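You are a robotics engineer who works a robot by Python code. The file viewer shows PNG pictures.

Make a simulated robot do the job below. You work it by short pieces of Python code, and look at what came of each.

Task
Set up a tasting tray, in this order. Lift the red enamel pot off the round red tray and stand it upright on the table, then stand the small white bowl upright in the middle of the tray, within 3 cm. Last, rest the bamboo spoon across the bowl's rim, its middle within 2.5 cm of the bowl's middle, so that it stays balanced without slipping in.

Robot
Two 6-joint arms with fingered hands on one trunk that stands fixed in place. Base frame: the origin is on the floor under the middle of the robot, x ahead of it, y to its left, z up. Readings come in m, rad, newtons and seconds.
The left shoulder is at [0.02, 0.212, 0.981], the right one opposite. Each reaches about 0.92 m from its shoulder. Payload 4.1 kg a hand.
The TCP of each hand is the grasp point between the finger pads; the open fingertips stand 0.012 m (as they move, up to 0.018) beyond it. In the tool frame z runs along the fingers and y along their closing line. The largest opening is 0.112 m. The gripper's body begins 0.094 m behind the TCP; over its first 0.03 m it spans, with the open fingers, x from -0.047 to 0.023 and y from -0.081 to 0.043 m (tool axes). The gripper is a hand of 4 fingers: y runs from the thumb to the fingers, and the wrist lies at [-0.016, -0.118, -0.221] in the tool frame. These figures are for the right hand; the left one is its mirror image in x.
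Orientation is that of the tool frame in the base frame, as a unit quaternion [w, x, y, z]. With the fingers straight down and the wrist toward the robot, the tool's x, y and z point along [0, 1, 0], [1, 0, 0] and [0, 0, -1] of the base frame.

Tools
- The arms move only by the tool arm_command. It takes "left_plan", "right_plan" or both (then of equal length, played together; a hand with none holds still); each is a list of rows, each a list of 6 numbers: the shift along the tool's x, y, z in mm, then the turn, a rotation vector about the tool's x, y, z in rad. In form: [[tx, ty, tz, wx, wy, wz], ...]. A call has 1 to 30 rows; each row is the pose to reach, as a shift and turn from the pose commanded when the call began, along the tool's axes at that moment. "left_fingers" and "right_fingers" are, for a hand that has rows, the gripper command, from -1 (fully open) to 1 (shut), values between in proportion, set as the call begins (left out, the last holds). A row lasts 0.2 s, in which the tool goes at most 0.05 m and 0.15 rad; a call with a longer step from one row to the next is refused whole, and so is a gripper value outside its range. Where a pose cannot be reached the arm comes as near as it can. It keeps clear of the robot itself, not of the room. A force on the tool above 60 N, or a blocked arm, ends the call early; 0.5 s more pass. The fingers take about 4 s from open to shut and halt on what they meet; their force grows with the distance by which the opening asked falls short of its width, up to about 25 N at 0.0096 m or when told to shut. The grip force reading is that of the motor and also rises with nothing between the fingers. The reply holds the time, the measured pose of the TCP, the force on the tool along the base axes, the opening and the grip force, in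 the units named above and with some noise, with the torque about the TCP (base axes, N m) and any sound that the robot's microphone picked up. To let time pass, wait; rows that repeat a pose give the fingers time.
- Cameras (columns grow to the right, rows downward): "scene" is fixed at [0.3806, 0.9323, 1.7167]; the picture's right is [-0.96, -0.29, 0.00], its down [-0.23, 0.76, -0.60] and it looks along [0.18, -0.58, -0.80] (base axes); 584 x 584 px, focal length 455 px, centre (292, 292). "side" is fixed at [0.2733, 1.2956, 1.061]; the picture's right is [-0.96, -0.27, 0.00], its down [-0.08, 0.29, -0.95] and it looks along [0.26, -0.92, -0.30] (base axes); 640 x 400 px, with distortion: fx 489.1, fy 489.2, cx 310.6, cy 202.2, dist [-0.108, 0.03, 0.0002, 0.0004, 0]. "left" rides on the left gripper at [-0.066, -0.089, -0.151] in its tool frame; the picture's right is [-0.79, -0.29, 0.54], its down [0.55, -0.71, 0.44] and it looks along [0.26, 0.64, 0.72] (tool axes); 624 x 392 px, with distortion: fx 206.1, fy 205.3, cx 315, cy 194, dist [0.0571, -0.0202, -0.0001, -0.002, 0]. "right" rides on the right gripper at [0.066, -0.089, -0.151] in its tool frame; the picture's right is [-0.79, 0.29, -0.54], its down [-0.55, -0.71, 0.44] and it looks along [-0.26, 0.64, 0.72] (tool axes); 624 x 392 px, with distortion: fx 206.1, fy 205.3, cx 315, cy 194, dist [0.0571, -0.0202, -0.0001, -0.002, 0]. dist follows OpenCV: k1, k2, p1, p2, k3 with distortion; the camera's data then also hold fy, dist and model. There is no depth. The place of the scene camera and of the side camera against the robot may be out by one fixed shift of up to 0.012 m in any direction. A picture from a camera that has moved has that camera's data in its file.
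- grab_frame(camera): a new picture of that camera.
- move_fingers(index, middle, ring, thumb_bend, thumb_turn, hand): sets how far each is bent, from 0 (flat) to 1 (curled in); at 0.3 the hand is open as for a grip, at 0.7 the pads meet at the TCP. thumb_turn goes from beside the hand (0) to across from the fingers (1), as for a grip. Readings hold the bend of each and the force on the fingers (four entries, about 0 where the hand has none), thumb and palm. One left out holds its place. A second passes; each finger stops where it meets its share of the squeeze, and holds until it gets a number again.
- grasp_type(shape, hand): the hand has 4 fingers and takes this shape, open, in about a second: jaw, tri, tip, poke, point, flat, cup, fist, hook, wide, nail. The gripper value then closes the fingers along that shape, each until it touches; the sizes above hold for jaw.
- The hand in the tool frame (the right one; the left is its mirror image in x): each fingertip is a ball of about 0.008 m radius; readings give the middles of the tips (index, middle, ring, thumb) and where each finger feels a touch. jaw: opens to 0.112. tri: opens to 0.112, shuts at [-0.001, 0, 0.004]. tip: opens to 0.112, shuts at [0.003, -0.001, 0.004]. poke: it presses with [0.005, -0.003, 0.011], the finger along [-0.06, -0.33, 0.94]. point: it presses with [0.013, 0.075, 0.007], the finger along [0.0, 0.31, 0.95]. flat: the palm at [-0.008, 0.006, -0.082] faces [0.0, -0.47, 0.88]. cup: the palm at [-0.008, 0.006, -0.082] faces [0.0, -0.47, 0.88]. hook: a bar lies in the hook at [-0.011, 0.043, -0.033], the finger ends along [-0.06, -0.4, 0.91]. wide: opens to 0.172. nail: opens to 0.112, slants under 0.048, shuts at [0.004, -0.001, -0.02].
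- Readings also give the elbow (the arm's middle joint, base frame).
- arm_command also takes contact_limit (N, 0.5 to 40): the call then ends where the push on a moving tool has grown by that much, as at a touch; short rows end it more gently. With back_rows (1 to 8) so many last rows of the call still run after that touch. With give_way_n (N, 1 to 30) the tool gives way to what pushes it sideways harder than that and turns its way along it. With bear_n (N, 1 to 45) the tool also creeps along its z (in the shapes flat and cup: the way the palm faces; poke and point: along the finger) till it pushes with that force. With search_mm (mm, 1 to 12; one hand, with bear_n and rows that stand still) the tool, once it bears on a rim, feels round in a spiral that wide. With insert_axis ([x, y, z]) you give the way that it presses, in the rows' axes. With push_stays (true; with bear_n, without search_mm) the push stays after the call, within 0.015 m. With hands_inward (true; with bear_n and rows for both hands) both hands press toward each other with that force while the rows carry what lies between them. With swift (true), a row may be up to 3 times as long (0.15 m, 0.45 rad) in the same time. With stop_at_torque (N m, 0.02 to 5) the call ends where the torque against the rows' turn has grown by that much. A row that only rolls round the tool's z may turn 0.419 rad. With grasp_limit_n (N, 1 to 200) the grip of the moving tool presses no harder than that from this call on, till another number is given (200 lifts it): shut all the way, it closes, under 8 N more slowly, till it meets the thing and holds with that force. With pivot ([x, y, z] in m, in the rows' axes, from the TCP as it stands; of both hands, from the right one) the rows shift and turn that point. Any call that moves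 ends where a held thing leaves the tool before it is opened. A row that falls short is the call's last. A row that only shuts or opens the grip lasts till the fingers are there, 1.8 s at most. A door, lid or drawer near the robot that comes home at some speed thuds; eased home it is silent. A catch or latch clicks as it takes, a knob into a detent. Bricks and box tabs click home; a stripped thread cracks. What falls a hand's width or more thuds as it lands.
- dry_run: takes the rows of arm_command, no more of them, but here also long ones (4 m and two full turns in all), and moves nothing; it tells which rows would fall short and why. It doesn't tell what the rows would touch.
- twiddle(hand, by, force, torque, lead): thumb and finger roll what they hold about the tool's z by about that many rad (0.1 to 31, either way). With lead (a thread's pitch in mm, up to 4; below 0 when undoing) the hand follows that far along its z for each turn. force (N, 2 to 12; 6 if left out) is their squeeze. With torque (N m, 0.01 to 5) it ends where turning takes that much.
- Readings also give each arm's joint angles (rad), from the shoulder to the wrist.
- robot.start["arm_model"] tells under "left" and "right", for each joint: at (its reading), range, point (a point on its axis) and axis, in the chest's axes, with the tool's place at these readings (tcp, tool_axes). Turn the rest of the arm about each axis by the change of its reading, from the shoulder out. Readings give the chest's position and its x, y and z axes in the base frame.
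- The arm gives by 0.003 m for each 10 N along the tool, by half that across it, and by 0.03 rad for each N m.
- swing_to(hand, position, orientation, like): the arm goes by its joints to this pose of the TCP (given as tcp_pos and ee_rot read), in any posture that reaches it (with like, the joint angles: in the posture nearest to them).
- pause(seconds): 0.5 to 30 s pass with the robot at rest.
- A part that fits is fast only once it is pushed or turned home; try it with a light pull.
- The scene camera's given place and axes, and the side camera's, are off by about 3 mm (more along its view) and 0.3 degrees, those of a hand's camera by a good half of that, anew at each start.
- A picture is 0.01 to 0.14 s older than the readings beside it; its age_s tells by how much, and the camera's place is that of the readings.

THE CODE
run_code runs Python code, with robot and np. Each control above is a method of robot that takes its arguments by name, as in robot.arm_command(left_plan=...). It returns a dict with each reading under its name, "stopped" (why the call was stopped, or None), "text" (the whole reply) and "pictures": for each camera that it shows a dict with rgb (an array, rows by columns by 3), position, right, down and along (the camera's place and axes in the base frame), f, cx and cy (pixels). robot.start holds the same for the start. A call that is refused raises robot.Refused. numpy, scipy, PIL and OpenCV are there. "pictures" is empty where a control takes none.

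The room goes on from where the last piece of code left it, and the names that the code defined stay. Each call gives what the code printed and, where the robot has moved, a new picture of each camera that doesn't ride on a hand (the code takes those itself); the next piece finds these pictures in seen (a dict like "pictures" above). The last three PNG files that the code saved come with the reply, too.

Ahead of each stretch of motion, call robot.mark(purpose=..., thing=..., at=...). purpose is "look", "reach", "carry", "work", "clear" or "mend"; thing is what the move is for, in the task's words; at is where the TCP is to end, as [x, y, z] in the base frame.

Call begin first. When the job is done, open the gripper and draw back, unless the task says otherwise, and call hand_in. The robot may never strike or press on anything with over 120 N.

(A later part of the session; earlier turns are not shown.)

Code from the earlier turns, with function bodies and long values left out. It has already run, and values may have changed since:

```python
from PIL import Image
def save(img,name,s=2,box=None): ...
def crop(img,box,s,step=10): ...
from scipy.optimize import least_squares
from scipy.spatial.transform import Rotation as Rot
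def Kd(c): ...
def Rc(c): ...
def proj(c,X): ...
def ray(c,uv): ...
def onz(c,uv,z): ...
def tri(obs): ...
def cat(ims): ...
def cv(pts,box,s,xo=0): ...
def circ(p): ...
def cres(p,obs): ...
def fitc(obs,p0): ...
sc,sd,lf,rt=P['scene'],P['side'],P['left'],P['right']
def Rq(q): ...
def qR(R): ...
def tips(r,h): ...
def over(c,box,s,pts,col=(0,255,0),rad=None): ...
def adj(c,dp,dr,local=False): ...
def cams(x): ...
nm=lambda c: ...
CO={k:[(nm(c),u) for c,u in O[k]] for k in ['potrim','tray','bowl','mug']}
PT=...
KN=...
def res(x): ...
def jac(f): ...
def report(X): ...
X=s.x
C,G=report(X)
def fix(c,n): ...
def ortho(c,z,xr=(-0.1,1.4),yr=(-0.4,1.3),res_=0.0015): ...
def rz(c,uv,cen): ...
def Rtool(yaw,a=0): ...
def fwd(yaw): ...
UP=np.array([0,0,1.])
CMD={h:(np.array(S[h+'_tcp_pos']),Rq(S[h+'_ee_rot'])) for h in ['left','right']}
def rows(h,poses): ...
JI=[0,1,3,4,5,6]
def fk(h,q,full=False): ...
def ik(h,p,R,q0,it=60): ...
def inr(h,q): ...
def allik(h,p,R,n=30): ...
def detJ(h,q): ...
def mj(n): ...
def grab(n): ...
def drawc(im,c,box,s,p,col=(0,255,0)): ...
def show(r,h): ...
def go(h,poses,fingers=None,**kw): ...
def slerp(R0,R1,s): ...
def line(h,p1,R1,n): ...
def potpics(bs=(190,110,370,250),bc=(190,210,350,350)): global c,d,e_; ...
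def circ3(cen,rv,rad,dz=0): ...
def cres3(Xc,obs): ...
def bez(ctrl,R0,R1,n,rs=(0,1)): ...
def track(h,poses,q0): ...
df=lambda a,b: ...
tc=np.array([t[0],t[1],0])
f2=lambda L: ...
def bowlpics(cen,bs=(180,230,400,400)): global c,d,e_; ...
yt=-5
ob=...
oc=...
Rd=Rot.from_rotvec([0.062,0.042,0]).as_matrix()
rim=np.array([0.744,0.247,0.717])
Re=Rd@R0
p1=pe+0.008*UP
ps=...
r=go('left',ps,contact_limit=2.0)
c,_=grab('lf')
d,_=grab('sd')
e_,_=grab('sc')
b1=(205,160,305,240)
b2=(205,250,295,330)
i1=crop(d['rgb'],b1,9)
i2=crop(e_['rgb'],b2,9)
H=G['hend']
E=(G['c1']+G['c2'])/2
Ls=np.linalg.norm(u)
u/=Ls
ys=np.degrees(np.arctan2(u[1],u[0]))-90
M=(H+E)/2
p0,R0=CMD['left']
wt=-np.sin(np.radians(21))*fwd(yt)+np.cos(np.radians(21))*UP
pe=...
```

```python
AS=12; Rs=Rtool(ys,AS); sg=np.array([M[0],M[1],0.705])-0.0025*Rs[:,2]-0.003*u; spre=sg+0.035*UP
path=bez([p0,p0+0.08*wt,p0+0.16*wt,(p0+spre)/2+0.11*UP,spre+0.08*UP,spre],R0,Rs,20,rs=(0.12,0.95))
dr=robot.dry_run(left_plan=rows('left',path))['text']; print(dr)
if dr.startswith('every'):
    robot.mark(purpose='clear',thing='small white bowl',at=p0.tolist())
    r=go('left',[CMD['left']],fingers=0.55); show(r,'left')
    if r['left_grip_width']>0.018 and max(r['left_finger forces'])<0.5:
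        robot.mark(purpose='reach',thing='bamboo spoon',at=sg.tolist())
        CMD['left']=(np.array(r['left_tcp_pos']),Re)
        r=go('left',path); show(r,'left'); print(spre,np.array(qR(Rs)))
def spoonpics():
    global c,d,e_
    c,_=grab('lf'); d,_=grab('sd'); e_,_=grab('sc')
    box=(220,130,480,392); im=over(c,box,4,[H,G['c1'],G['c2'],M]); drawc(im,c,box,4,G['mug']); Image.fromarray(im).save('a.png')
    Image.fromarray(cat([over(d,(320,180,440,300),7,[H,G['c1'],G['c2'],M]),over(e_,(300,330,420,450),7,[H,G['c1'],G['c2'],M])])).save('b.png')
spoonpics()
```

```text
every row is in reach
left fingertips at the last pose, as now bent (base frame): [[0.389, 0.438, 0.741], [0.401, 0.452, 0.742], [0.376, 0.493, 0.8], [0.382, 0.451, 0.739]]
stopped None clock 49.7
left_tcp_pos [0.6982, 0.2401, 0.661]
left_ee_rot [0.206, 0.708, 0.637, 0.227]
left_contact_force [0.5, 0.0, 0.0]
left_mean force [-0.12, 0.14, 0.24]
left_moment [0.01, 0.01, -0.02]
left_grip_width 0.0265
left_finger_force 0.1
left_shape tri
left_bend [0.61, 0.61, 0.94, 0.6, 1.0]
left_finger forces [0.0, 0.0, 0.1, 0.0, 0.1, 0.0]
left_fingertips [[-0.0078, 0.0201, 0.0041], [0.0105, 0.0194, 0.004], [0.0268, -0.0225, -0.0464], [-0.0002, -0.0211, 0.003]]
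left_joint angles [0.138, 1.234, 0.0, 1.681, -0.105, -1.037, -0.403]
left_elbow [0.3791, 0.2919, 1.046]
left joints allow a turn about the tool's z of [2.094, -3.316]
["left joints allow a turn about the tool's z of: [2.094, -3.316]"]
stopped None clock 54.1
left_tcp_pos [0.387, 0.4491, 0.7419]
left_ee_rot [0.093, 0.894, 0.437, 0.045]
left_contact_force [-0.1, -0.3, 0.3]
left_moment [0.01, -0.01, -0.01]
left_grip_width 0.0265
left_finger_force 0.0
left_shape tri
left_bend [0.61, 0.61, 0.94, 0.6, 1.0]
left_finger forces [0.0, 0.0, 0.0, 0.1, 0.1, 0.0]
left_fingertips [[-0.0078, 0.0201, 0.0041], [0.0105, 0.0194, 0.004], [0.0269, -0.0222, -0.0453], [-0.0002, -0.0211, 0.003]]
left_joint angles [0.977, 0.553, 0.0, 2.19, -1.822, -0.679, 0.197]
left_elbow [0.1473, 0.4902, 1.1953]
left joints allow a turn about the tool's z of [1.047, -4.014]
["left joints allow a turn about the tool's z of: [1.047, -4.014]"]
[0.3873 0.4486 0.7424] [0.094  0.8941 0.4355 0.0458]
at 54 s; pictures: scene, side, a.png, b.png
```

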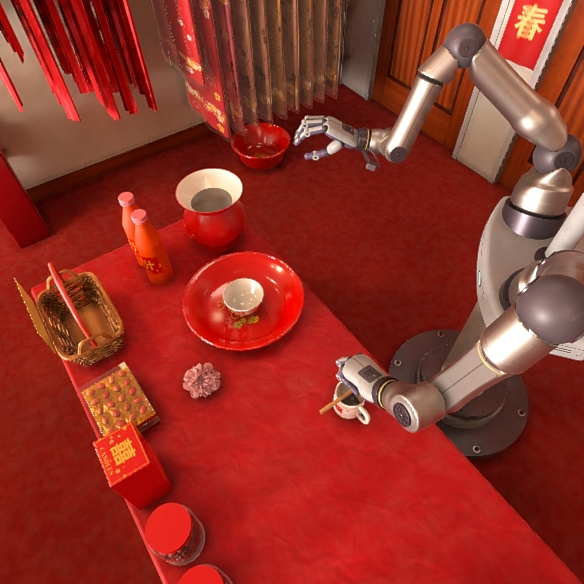

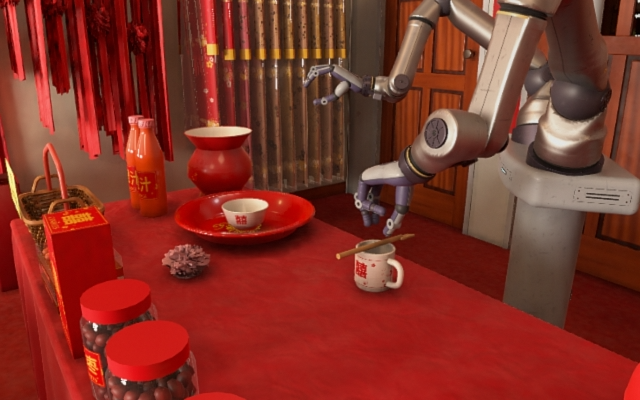

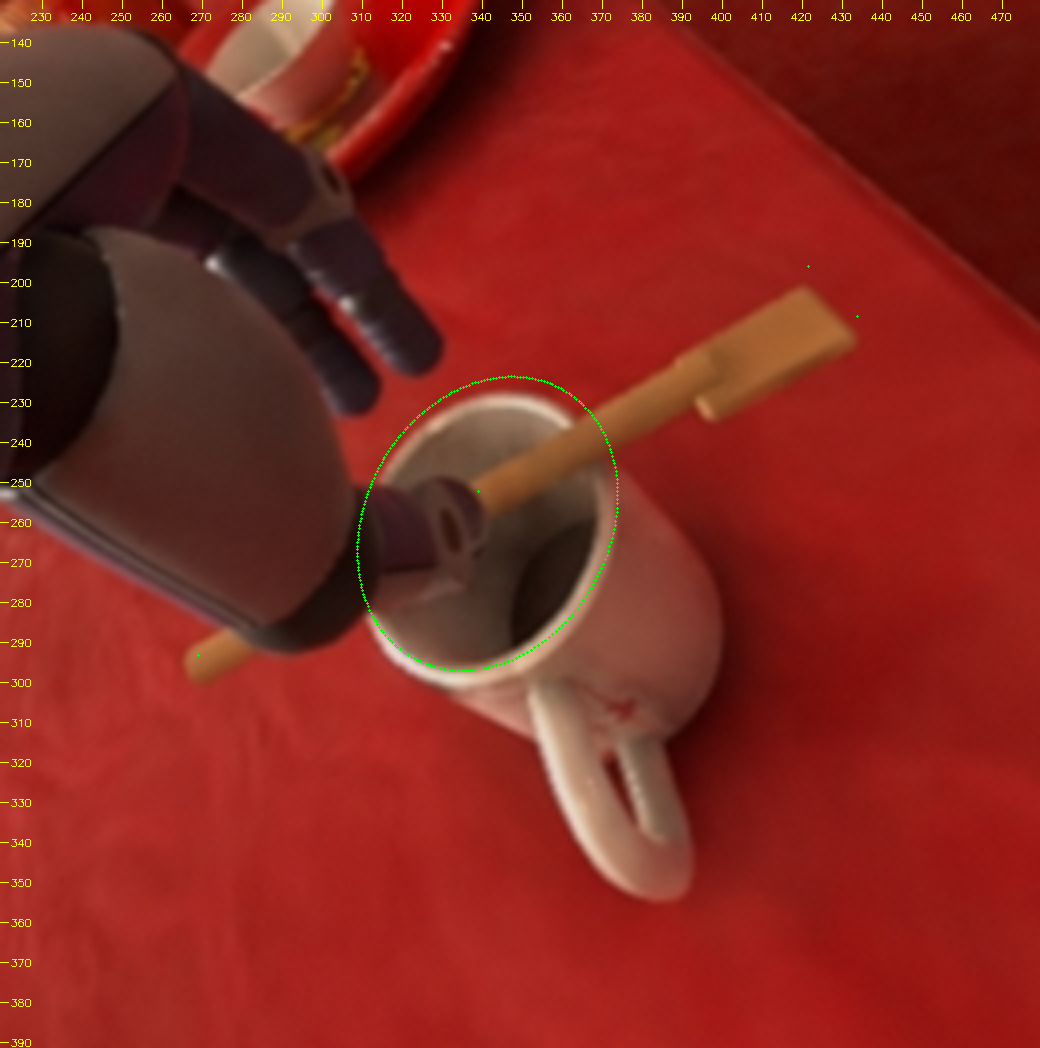

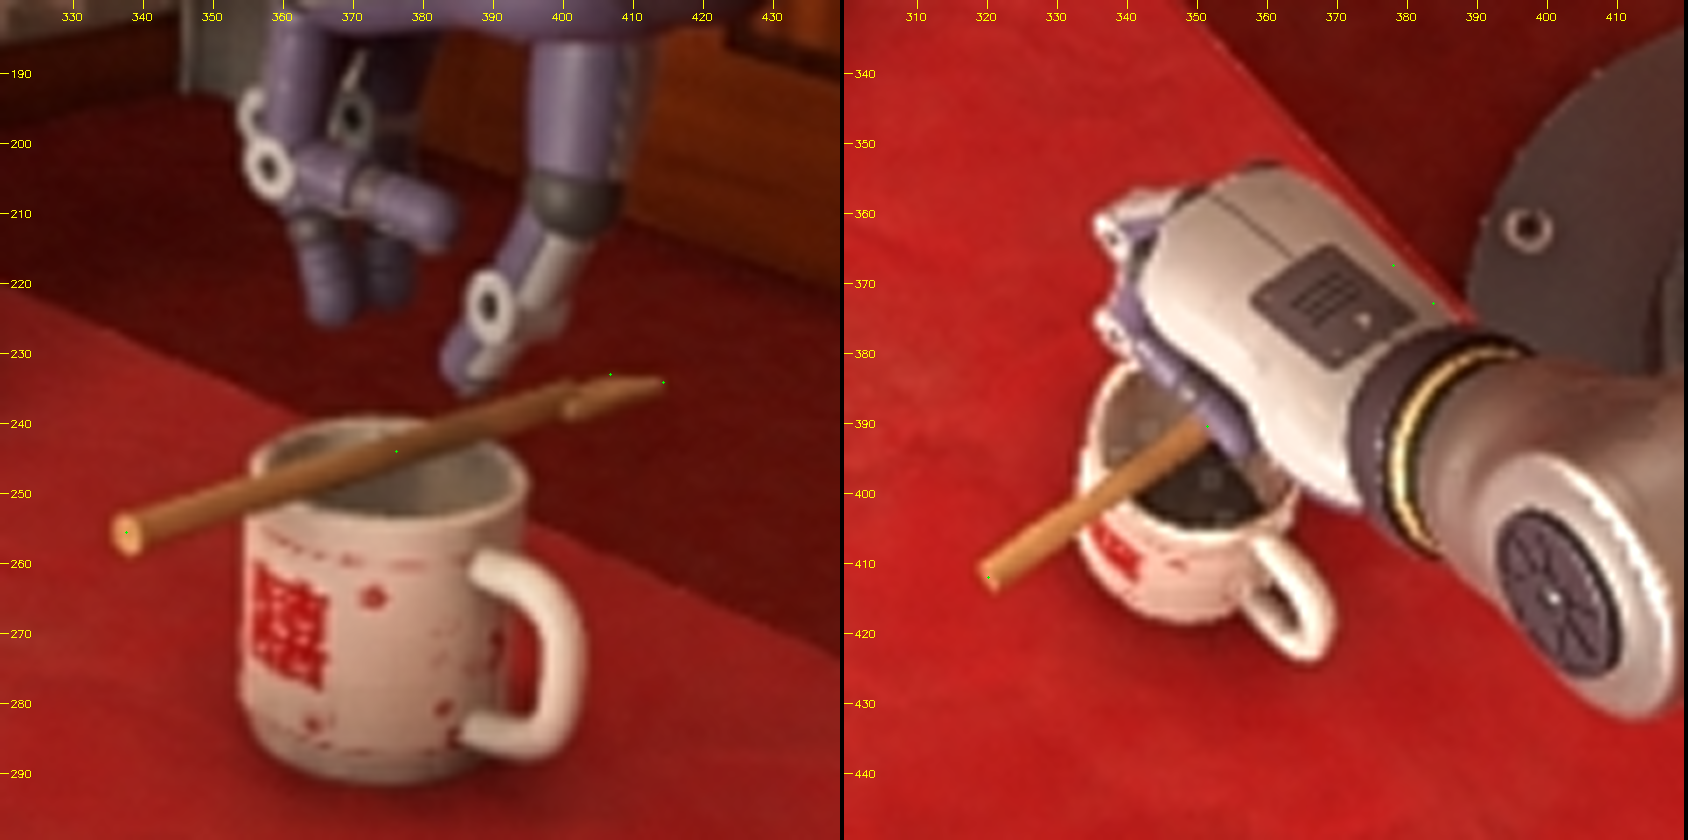

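```python
lf2=robot.grab_frame(camera='left')['pictures']['left']
bx=(220,130)
def cams(x):
    return {'sc':adj(sc,x[0:3]+x[3:6],x[6:9]),'sd':adj(sd,x[0:3]+x[9:12],x[12:15]),'lf':adj(lf,x[15:18],x[18:21],True),'lf2':adj(lf2,x[15:18],x[18:21],True),'rt':adj(rt,x[21:24],x[24:27],True)}
CO['mug']=CO['mug'][:3]+[('lf2',cv([(505,394),(455,405),(410,438),(385,470),(550,404),(573,422),(603,480),(607,520),(595,585),(560,645),(510,679),(460,687),(405,671),(372,630)],bx,4))]
PT['c1']=PT['c1'][:3]+[('lf2',cv([(859,339)],bx,4)[0])]; PT['c2']=PT['c2'][:2]+[('lf2',cv([(805,285)],bx,4)[0])]; PT['hend']=PT['hend'][:3]+[('lf2',cv([(195,670)],bx,4)[0])]
T2_=tips(r,'left')
KN=KN[:11]+[('sd',T2_[0],cv([(388,287)],(320,180),7)[0]),('sd',T2_[1],cv([(333,303)],(320,180),7)[0]),('sd',T2_[3],cv([(467,364)],(320,180),7)[0]),('lf2',T2_[0],cv([(416,348)],bx,4)[0]),('lf2',T2_[1],cv([(354,388)],bx,4)[0])]
Xold=X.copy()
s=least_squares(res,X,jac=jac(res),x_scale=0.01,max_nfev=12); X=s.x
print(np.sqrt(np.mean(s.fun**2))); print(X[:27].reshape(-1,3))
C,G=report(X)
Image.fromarray(crop(lf2['rgb'],(380,190,445,245),14)).save('a.png')
Image.fromarray(crop(sd['rgb'],(380,222,425,252),22)).save('b.png')
```

```text
0.5343438331948934
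[[ 0.0055  0.0096 -0.0016]
 [ 0.0002 -0.0003 -0.0005]
 [ 0.0011  0.0031 -0.0052]
 [ 0.0008  0.0021  0.0002]
 [ 0.0031 -0.001   0.0032]
 [-0.001   0.0004 -0.0002]
 [ 0.0023  0.0026 -0.0005]
 [-0.0001 -0.0007 -0.0005]
 [-0.0008  0.0014 -0.0015]]
potrim [0.749  0.2413 0.8255 0.1001] [('sc', 0.24), ('sd', 0.25)]
tray [0.7482 0.2426 0.669  0.1745] [('sc', 0.73), ('sd', 0.56), ('lf', 0.86), ('rt', 0.88)]
bowl [0.4613 0.7537 0.6803 0.0587] [('sc', 0.28), ('sd', 0.18), ('lf', 0.45)]
mug [0.3932 0.4566 0.6999 0.0372] [('sc', 0.42), ('sd', 0.48), ('lf', 0.37), ('lf2', 0.6)]
hend [0.4491 0.5267 0.705 ] [('sc', [0.1, -0.0]), ('sd', [-0.3, -0.2]), ('lf', [0.2, 0.3]), ('lf2', [-0.1, 0.1])]
c1 [0.3251 0.3858 0.7055] [('sc', [0.1, 0.3]), ('sd', [-0.2, 0.2]), ('lf', [-0.2, 0.7]), ('lf2', [-0.3, -0.4])]
c2 [0.3418 0.3727 0.7011] [('sc', [-0.2, 0.2]), ('lf', [-0.1, 0.1]), ('lf2', [0.0, -0.2])]
tcorner [ 0.9769 -0.1816  0.6207] [('sc', [-0.3, -0.4]), ('rt', [-0.4, 0.3])]
green [0.7447 0.3159 0.625 ] [('sc', [0.0, 0.5]), ('lf', [0.1, -0.2])]
b1 [0.7294 0.7669 0.8219] [('sc', [0.3, 0.1]), ('lf', [-0.2, -0.8]), ('sd', [0.0, 0.5])]
b2 [0.779  0.8278 0.8228] [('sc', [0.8, -0.4]), ('lf', [-0.5, -0.5]), ('sd', [-0.5, 0.4])]
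b3 [0.8069 0.7042 0.8211] [('sc', [-0.9, -0.2]), ('lf', [-0.1, 0.5]), ('sd', [0.6, -0.1])]
b1bot [0.7295 0.766  0.6257] [('sc', [-0.1, -0.1]), ('lf', [-0.1, 0.1])]
b2bot [0.781  0.8263 0.6223] [('sc', [-0.3, 0.1]), ('sd', [0.2, 0.0])]
[('sc', [1.5, -0.1]), ('sc', [0.5, -0.7]), ('sc', [1.2, -1.4]), ('sd', [1.9, -0.4]), ('sd', [1.4, -0.4]), ('sd', [1.3, -1.0]), ('sd', [-0.2, 0.0]), ('sc', [0.8, -0.5]), ('sc', [0.1, -0.1]), ('sd', [1.0, -0.4]), ('sd', [0.3, -0.2]), ('sd', [0.0, 0.4]), ('sd', [1.1, 0.2]), ('sd', [0.8, 0.1]), ('lf2', [0.3, 0.1]), ('lf2', [0.9, 0.6])]
at 54 s; pictures: a.png, b.png
```

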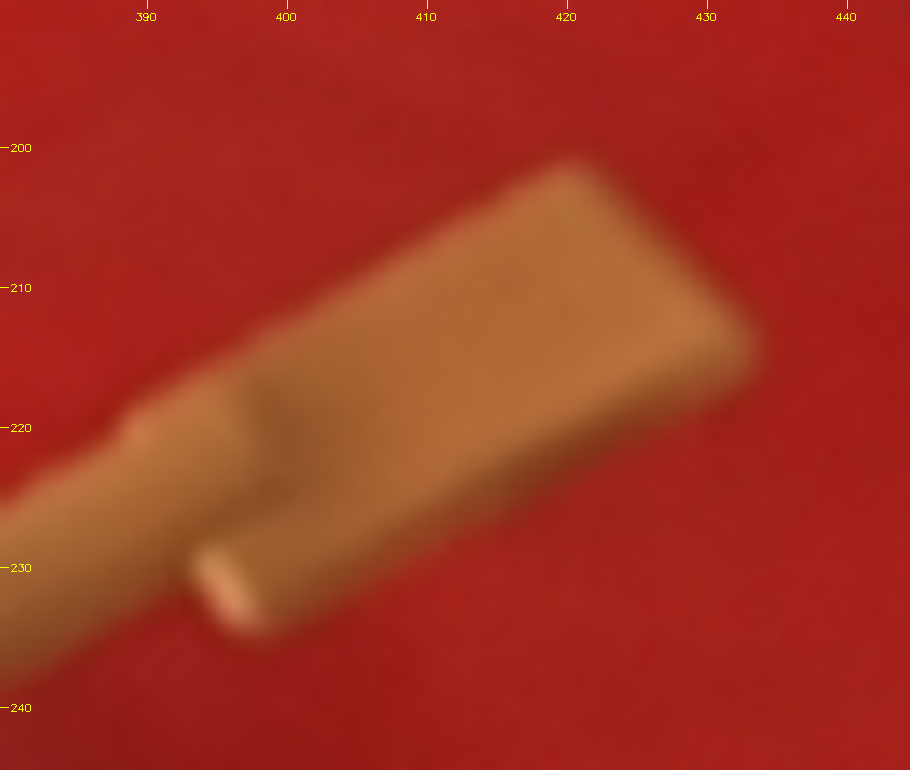

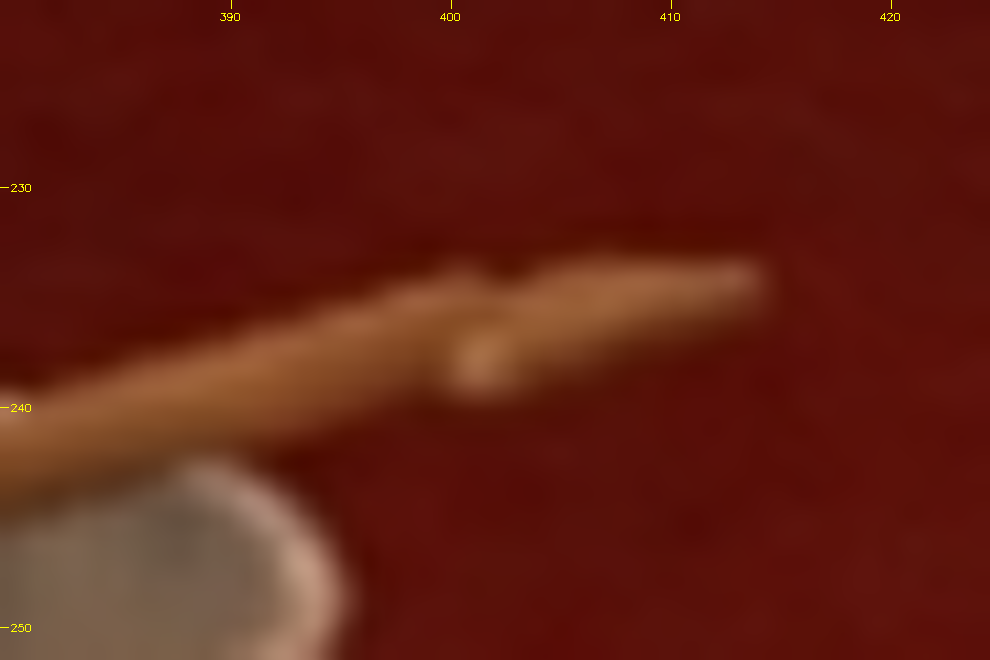

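```python
H=G['hend']; E=(G['c1']+G['c2'])/2; u=(H-E)*[1,1,0]; Ls=np.linalg.norm(u); u/=Ls; ys=np.degrees(np.arctan2(u[1],u[0]))-90; M=(H+E)/2; print(Ls,ys,M)
Rs=Rtool(ys,AS); sg=np.array([M[0],M[1],0.7045])-0.0025*Rs[:,2]-0.001*u
r=go('left',line('left',sg,Rs,6)); show(r,'left'); print(sg)
spoonpics()
```

```text
0.18738377979054666 -38.1123959003095 [0.3913 0.453  0.7042]
stopped None clock 55.7
left_tcp_pos [0.3895, 0.4519, 0.7077]
left_ee_rot [0.092, 0.894, 0.436, 0.045]
left_contact_force [0.0, -0.7, 0.1]
left_moment [0.04, -0.03, 0.0]
left_grip_width 0.0265
left_finger_force 0.1
left_shape tri
left_bend [0.61, 0.61, 0.94, 0.6, 1.0]
left_finger forces [0.0, 0.1, 0.0, 0.0, 0.0, 0.0]
left_fingertips [[-0.0078, 0.0201, 0.0041], [0.0105, 0.0194, 0.004], [0.0269, -0.0222, -0.0453], [-0.0002, -0.0211, 0.003]]
left_joint angles [0.984, 0.644, 0.0, 2.152, -1.761, -0.67, 0.112]
left_elbow [0.158, 0.5017, 1.1652]
left joints allow a turn about the tool's z of [1.047, -4.014]
["left joints allow a turn about the tool's z of: [1.047, -4.014]"]
[0.3902 0.4525 0.7069]
at 56 s; pictures: scene, side, a.png, b.png
```

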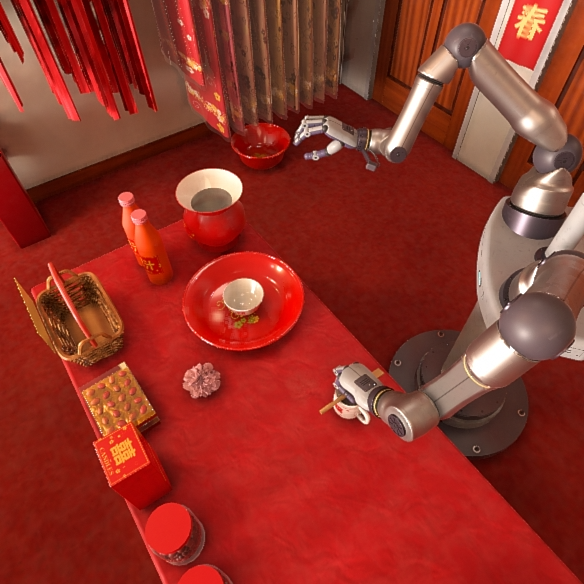

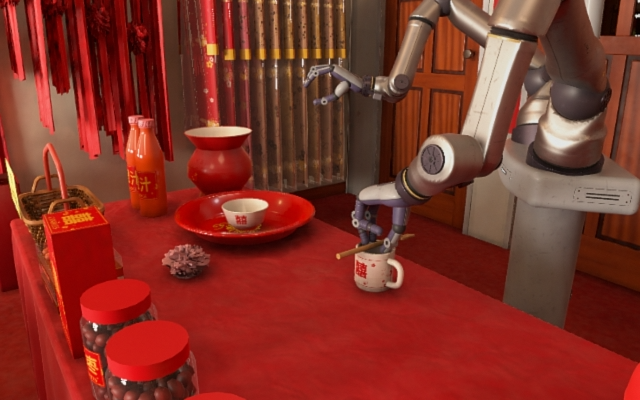

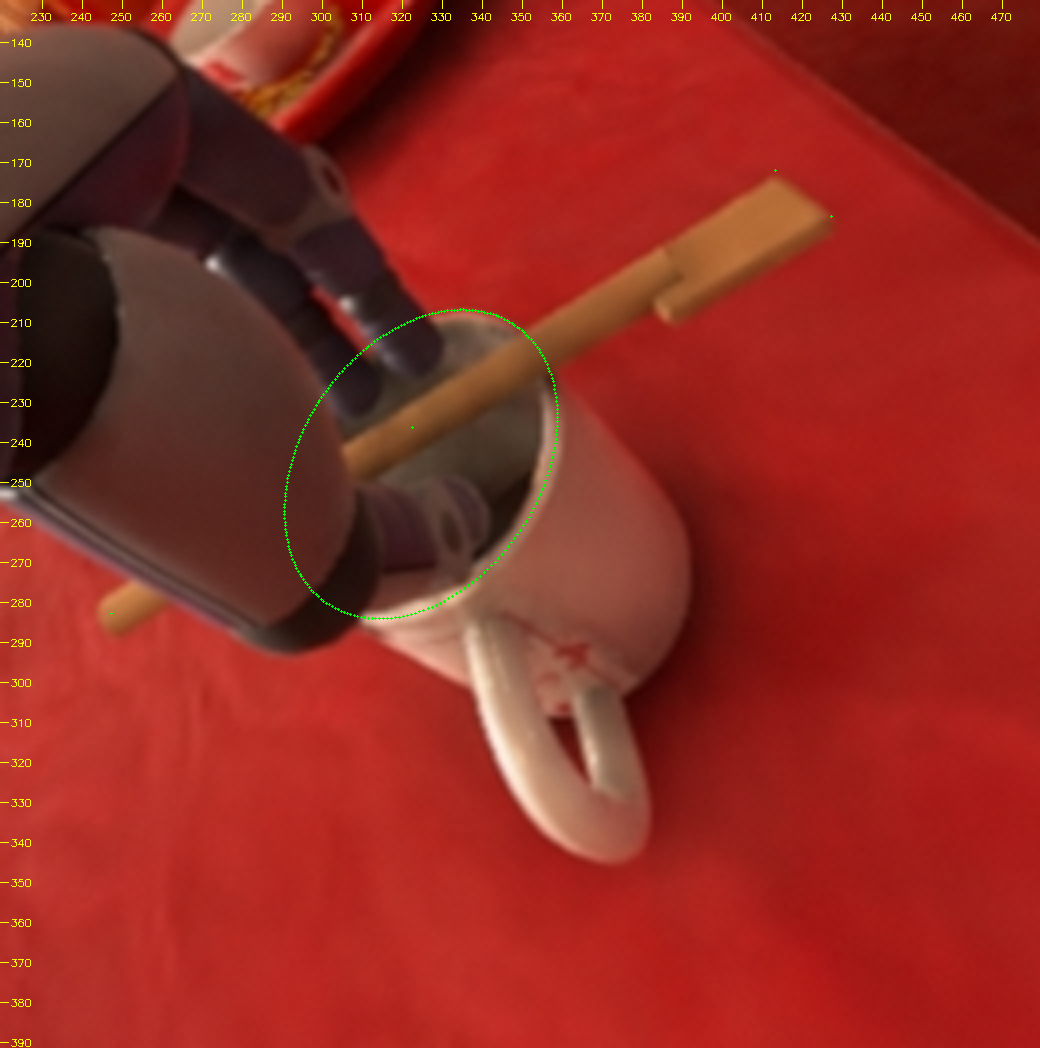

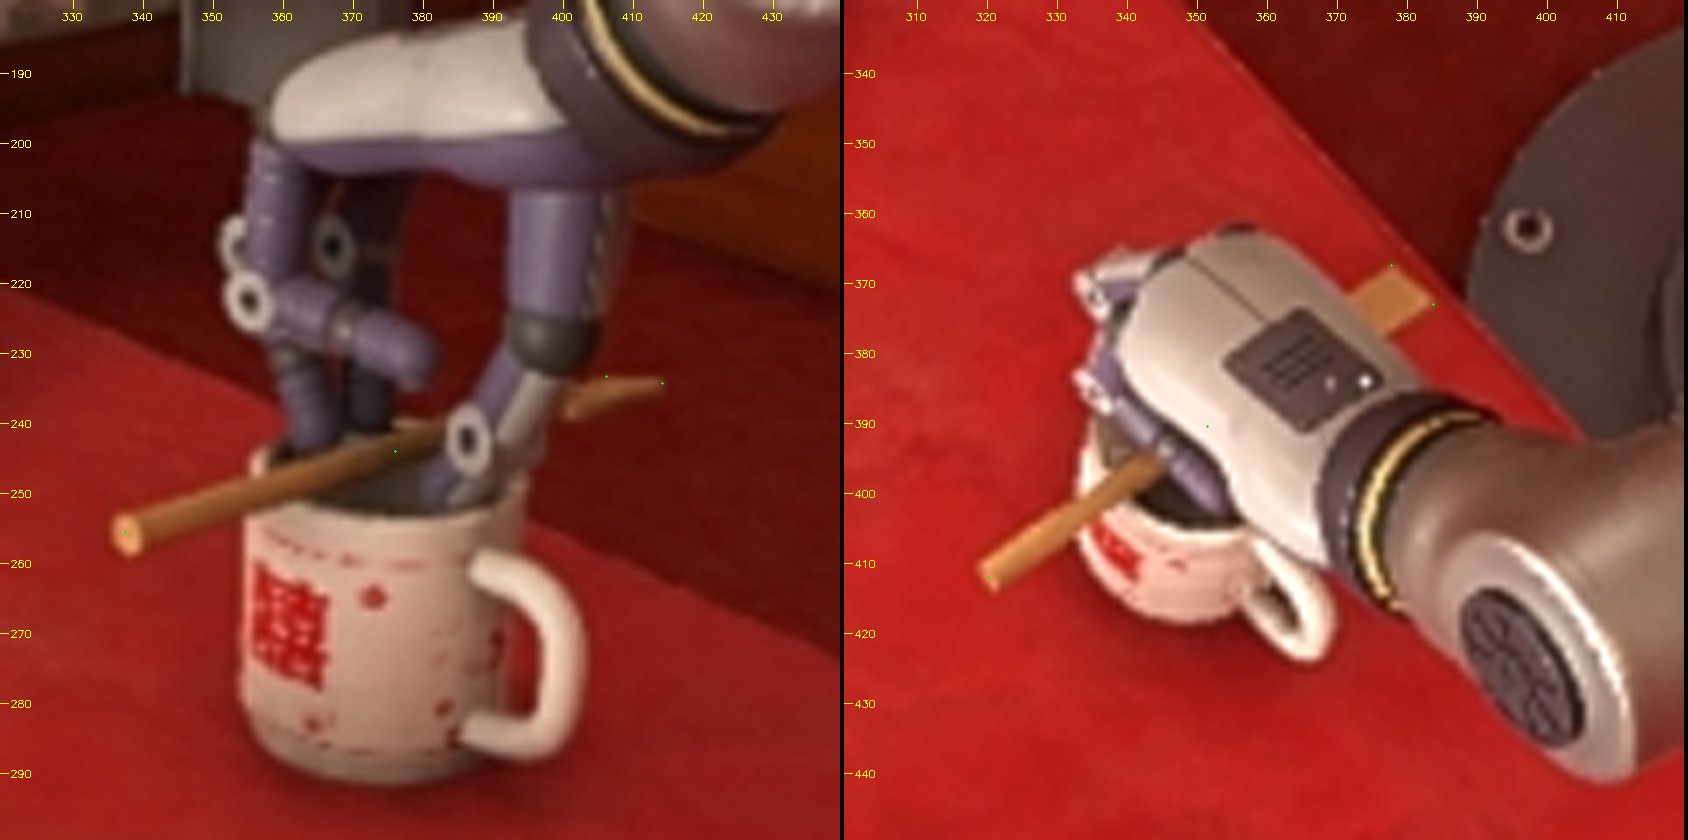

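```python
r=go('left',[CMD['left']],fingers=1.0,grasp_limit_n=8); show(r,'left')
spoonpics()
Image.fromarray(cat([crop(d['rgb'],(210,185,280,240),12),crop(e_['rgb'],(210,268,280,323),12)])).save('c.png')
```

```text
stopped None clock 57.6
left_tcp_pos [0.3893, 0.4517, 0.7076]
left_ee_rot [0.092, 0.893, 0.438, 0.046]
left_contact_force [-0.2, 0.8, -0.1]
left_mean force [0.02, -0.05, 0.14]
left_moment [0.0, -0.03, 0.01]
left_grip_width 0.0085
left_finger_force 7.9
left_shape tri
left_bend [0.69, 0.69, 0.99, 0.66, 1.0]
left_finger forces [3.4, 2.9, 0.0, 0.0, 6.4, 0.0]
left_fingertips [[-0.0068, 0.0108, 0.0039], [0.0109, 0.0095, 0.0037], [0.0268, -0.0246, -0.055], [-0.0001, -0.0119, 0.0017]]
left_touch [[-0.0068, 0.0045, 0.0049], [0.0112, 0.003, 0.004], None, [0.0005, -0.0054, 0.0028]]
left_joint angles [0.984, 0.644, 0.0, 2.154, -1.759, -0.67, 0.112]
left_elbow [0.1611, 0.5046, 1.168]
left joints allow a turn about the tool's z of [1.047, -4.014]
["left joints allow a turn about the tool's z of: [1.047, -4.014]"]
at 58 s; pictures: scene, side, a.png, b.png, c.png
```

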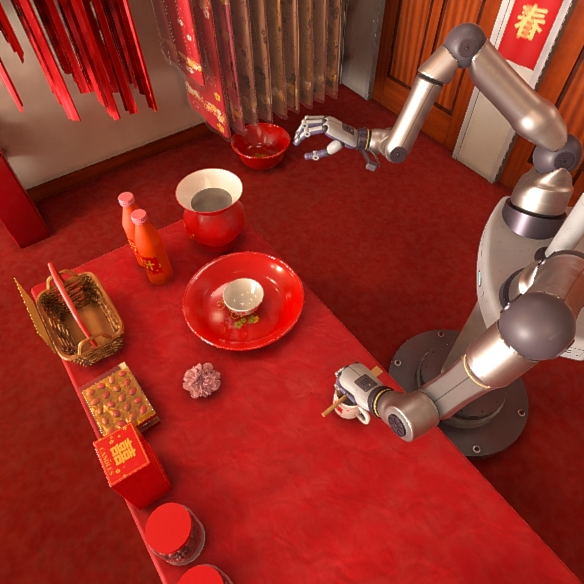

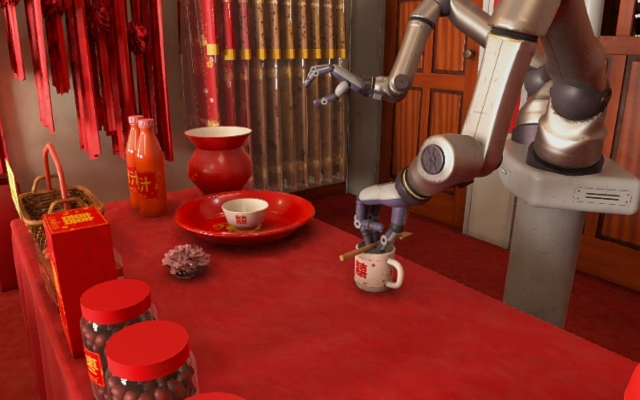

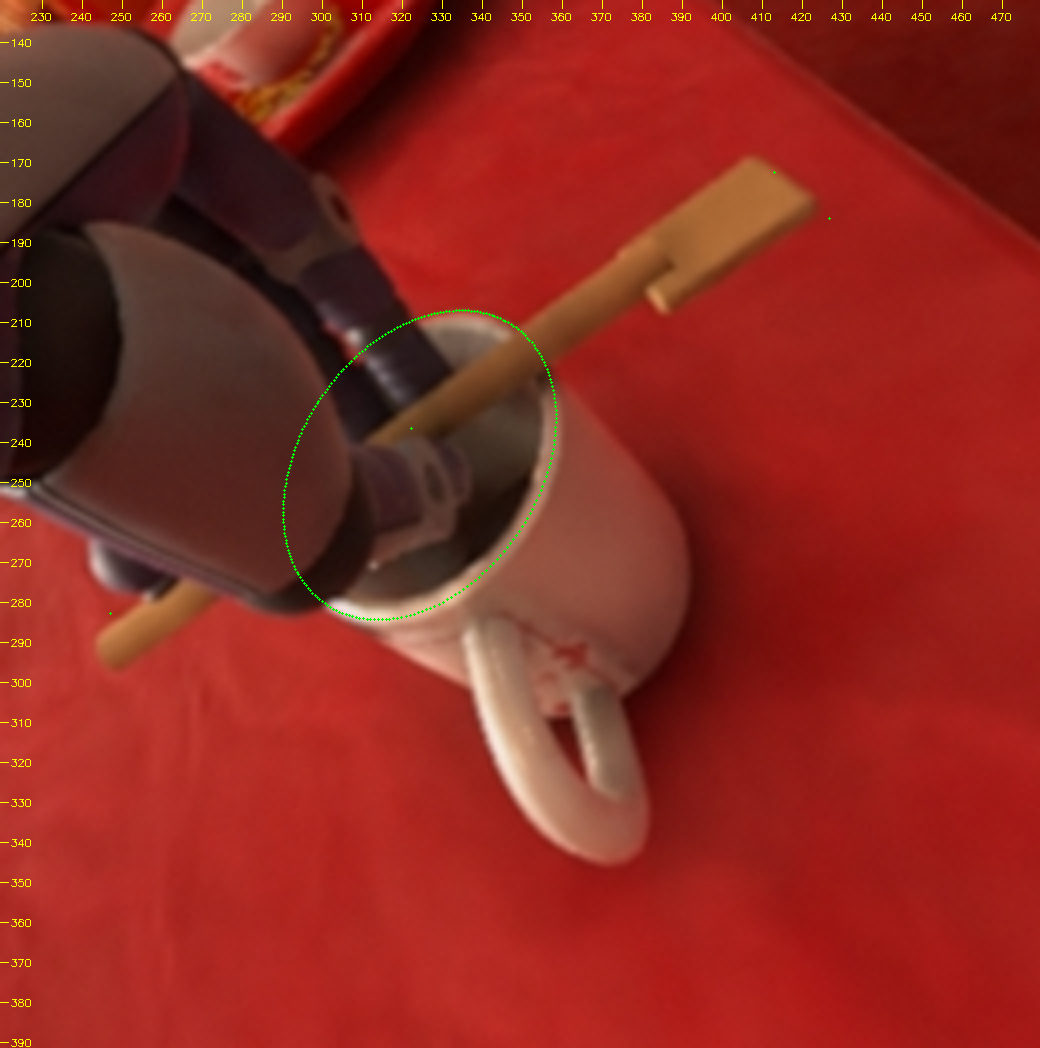

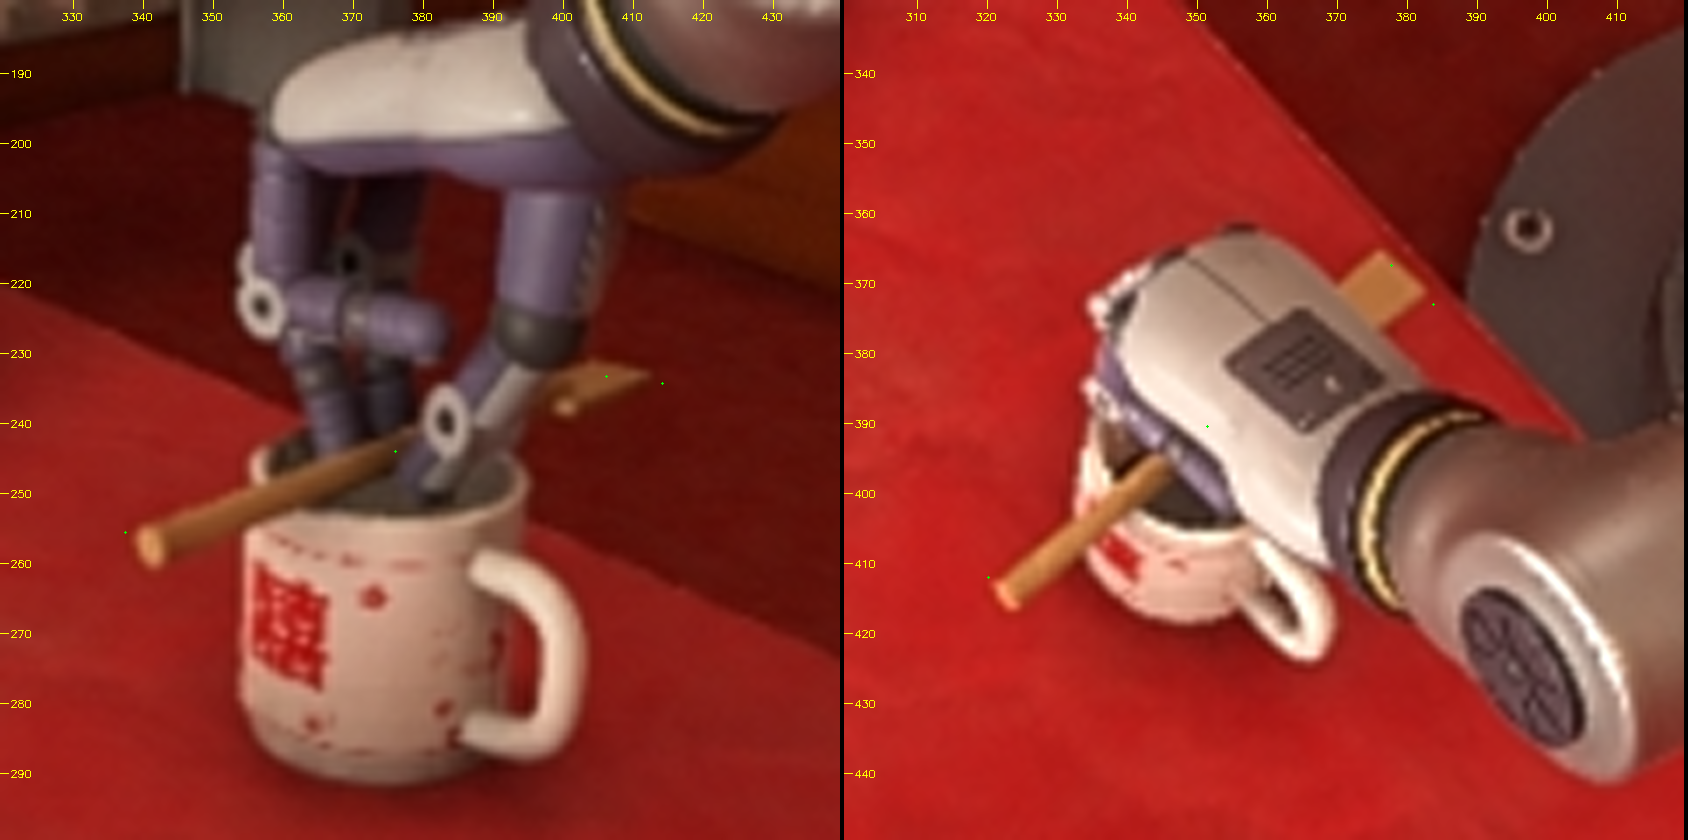

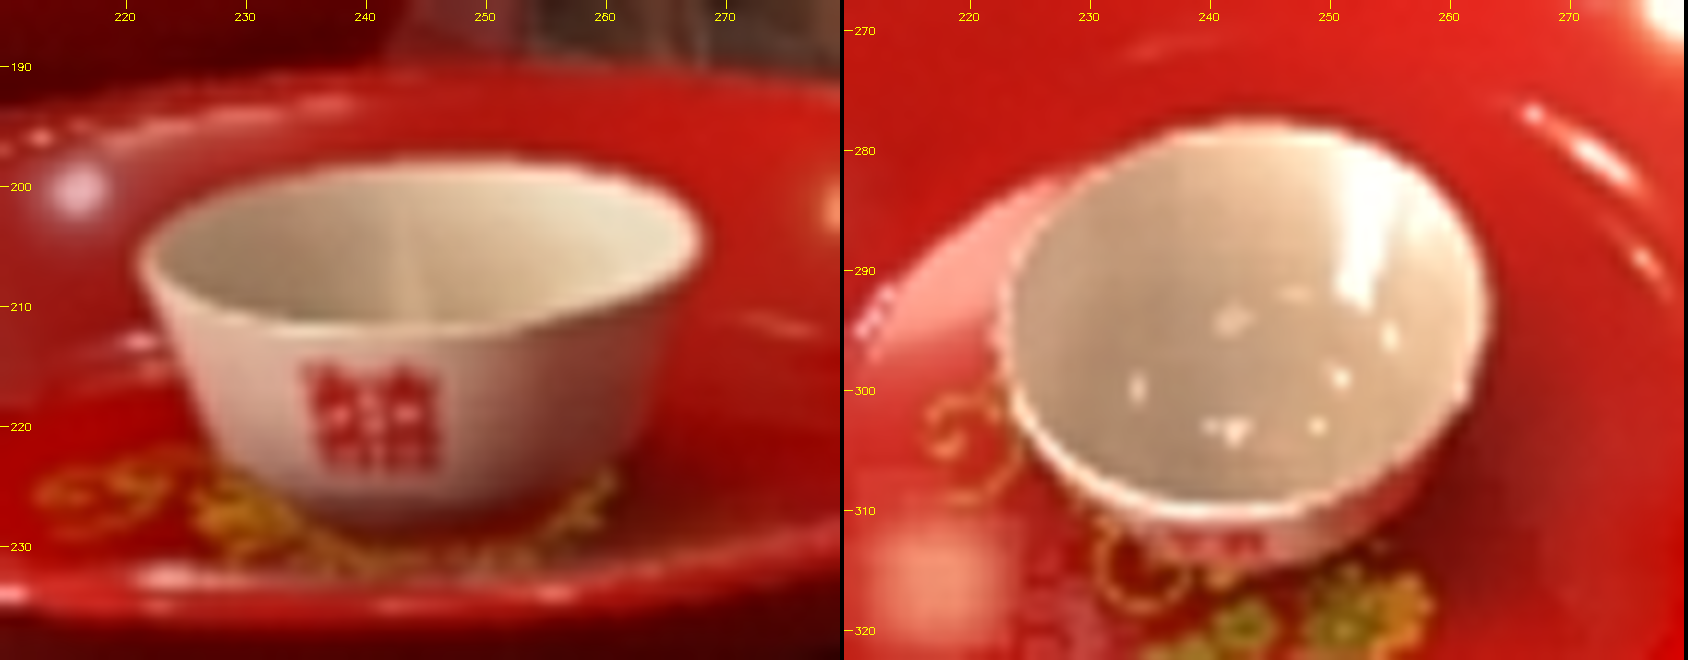

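```python
ob=[(d,cv([(137,268),(170,225),(250,187),(350,165),(470,157),(570,163),(660,190),(703,238),(670,285),(590,317),(480,335),(360,338),(260,330),(180,303)],(210,185),12)),
    (e_,cv([(997,320),(1020,235),(1090,172),(1170,132),(1260,120),(1350,133),(1430,182),(1478,250),(1489,310),(1465,400),(1400,468),(1320,508),(1220,523),(1130,508),(1060,468),(1012,405)],(210,268),12,844))]
B4,e=fitc(ob,[.748,.242,.684,.0586]); print(B4,e,np.linalg.norm(B4[:2]-G['tray'][:2]))
h2=tri([(d,cv([(151,545)],(320,180),7)[0]),(e_,cv([(1005,597)],(300,330),7,844)[0]),(c,cv([(106,657)],bx,4)[0])]); print(h2)
k1=tri([(d,cv([(654,374)],(320,180),7)[0]),(e_,cv([(1427,291)],(300,330),7,844)[0]),(c,cv([(817,204)],bx,4)[0])]); print(k1)
k2=tri([(d,cv([(592,361)],(320,180),7)[0]),(e_,cv([(1382,249)],(300,330),7,844)[0]),(c,cv([(753,155)],bx,4)[0])]); print(k2)
p0,R0=CMD['left']; y2=-33; R2=Rtool(y2,AS)
pe=np.array([B4[0],B4[1],B4[2]+0.0075])+0.006*R2[:,0]; ph=pe+0.022*UP
carry=bez([p0,p0+0.085*UP,(p0+ph)/2+0.07*UP,ph+0.07*UP,ph],R0,R2,18)
T=track('left',carry,r['left_joint angles']); print(T[:,6].min(),T[:,7].max())
dr=robot.dry_run(left_plan=rows('left',carry+[(pe,R2)]))['text']; print(dr)
if dr.startswith('every'):
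    robot.mark(purpose='carry',thing='bamboo spoon',at=pe.tolist())
    r=go('left',carry); show(r,'left'); print(ph)
def finalpics(pts=[]):
    global c,d,e_
    c,_=grab('lf'); d,_=grab('sd'); e_,_=grab('sc')
    box=(225,150,445,330); im=over(c,box,5,pts); drawc(im,c,box,5,B4); Image.fromarray(im).save('a.png')
    Image.fromarray(cat([crop(d['rgb'],(205,165,290,240),10),crop(e_['rgb'],(205,255,290,330),10)])).save('b.png')
finalpics()
```

```text
[0.7497 0.2408 0.6824 0.059 ] 0.24355144082480393 0.0023460424677972506
(array([0.4414, 0.5328, 0.705 ]), [array([-0.1, -0. ]), array([0.2, 0.5]), array([ 0. , -1.1])])
(array([0.3281, 0.3829, 0.7069]), [array([-0.1,  0.1]), array([0.1, 0.3]), array([-0.1, -1.1])])
(array([0.3465, 0.3697, 0.7041]), [array([0. , 0.1]), array([-0.1,  0.3]), array([ 0.2, -1.1])])
0.01311063162065957 6.695309052431589e-06
every row is in reach
left fingertips at the last pose, as now bent (base frame): [[0.759, 0.233, 0.688], [0.767, 0.249, 0.688], [0.738, 0.287, 0.739], [0.743, 0.252, 0.685]]
stopped None clock 61.5
left_tcp_pos [0.7519, 0.244, 0.7113]
left_ee_rot [0.094, 0.874, 0.475, 0.048]
left_contact_force [0.6, -0.3, -0.3]
left_moment [-0.01, -0.02, 0.02]
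left_grip_width 0.0072
left_finger_force 7.9
left_shape tri
left_bend [0.69, 0.69, 1.0, 0.67, 1.0]
left_finger forces [3.1, 3.3, 0.1, 0.0, 6.2, 0.0]
left_fingertips [[-0.0071, 0.0105, 0.0045], [0.0109, 0.0095, 0.0037], [0.0267, -0.0256, -0.0634], [-0.0006, -0.0128, 0.0031]]
left_touch [[-0.007, 0.0043, 0.004], [0.0116, 0.0028, 0.0046], None, [0.0006, -0.0067, 0.003]]
left_joint angles [0.29, 1.192, 0.0, 1.154, -1.988, -0.379, 1.138]
left_elbow [0.3641, 0.3443, 1.0395]
left joints allow a turn about the tool's z of [0.349, 0.0]
["left joints allow a turn about the tool's z of: [0.349, 0.0]"]
[0.753  0.2458 0.7119]
at 62 s; pictures: scene, side, a.png, b.png
```

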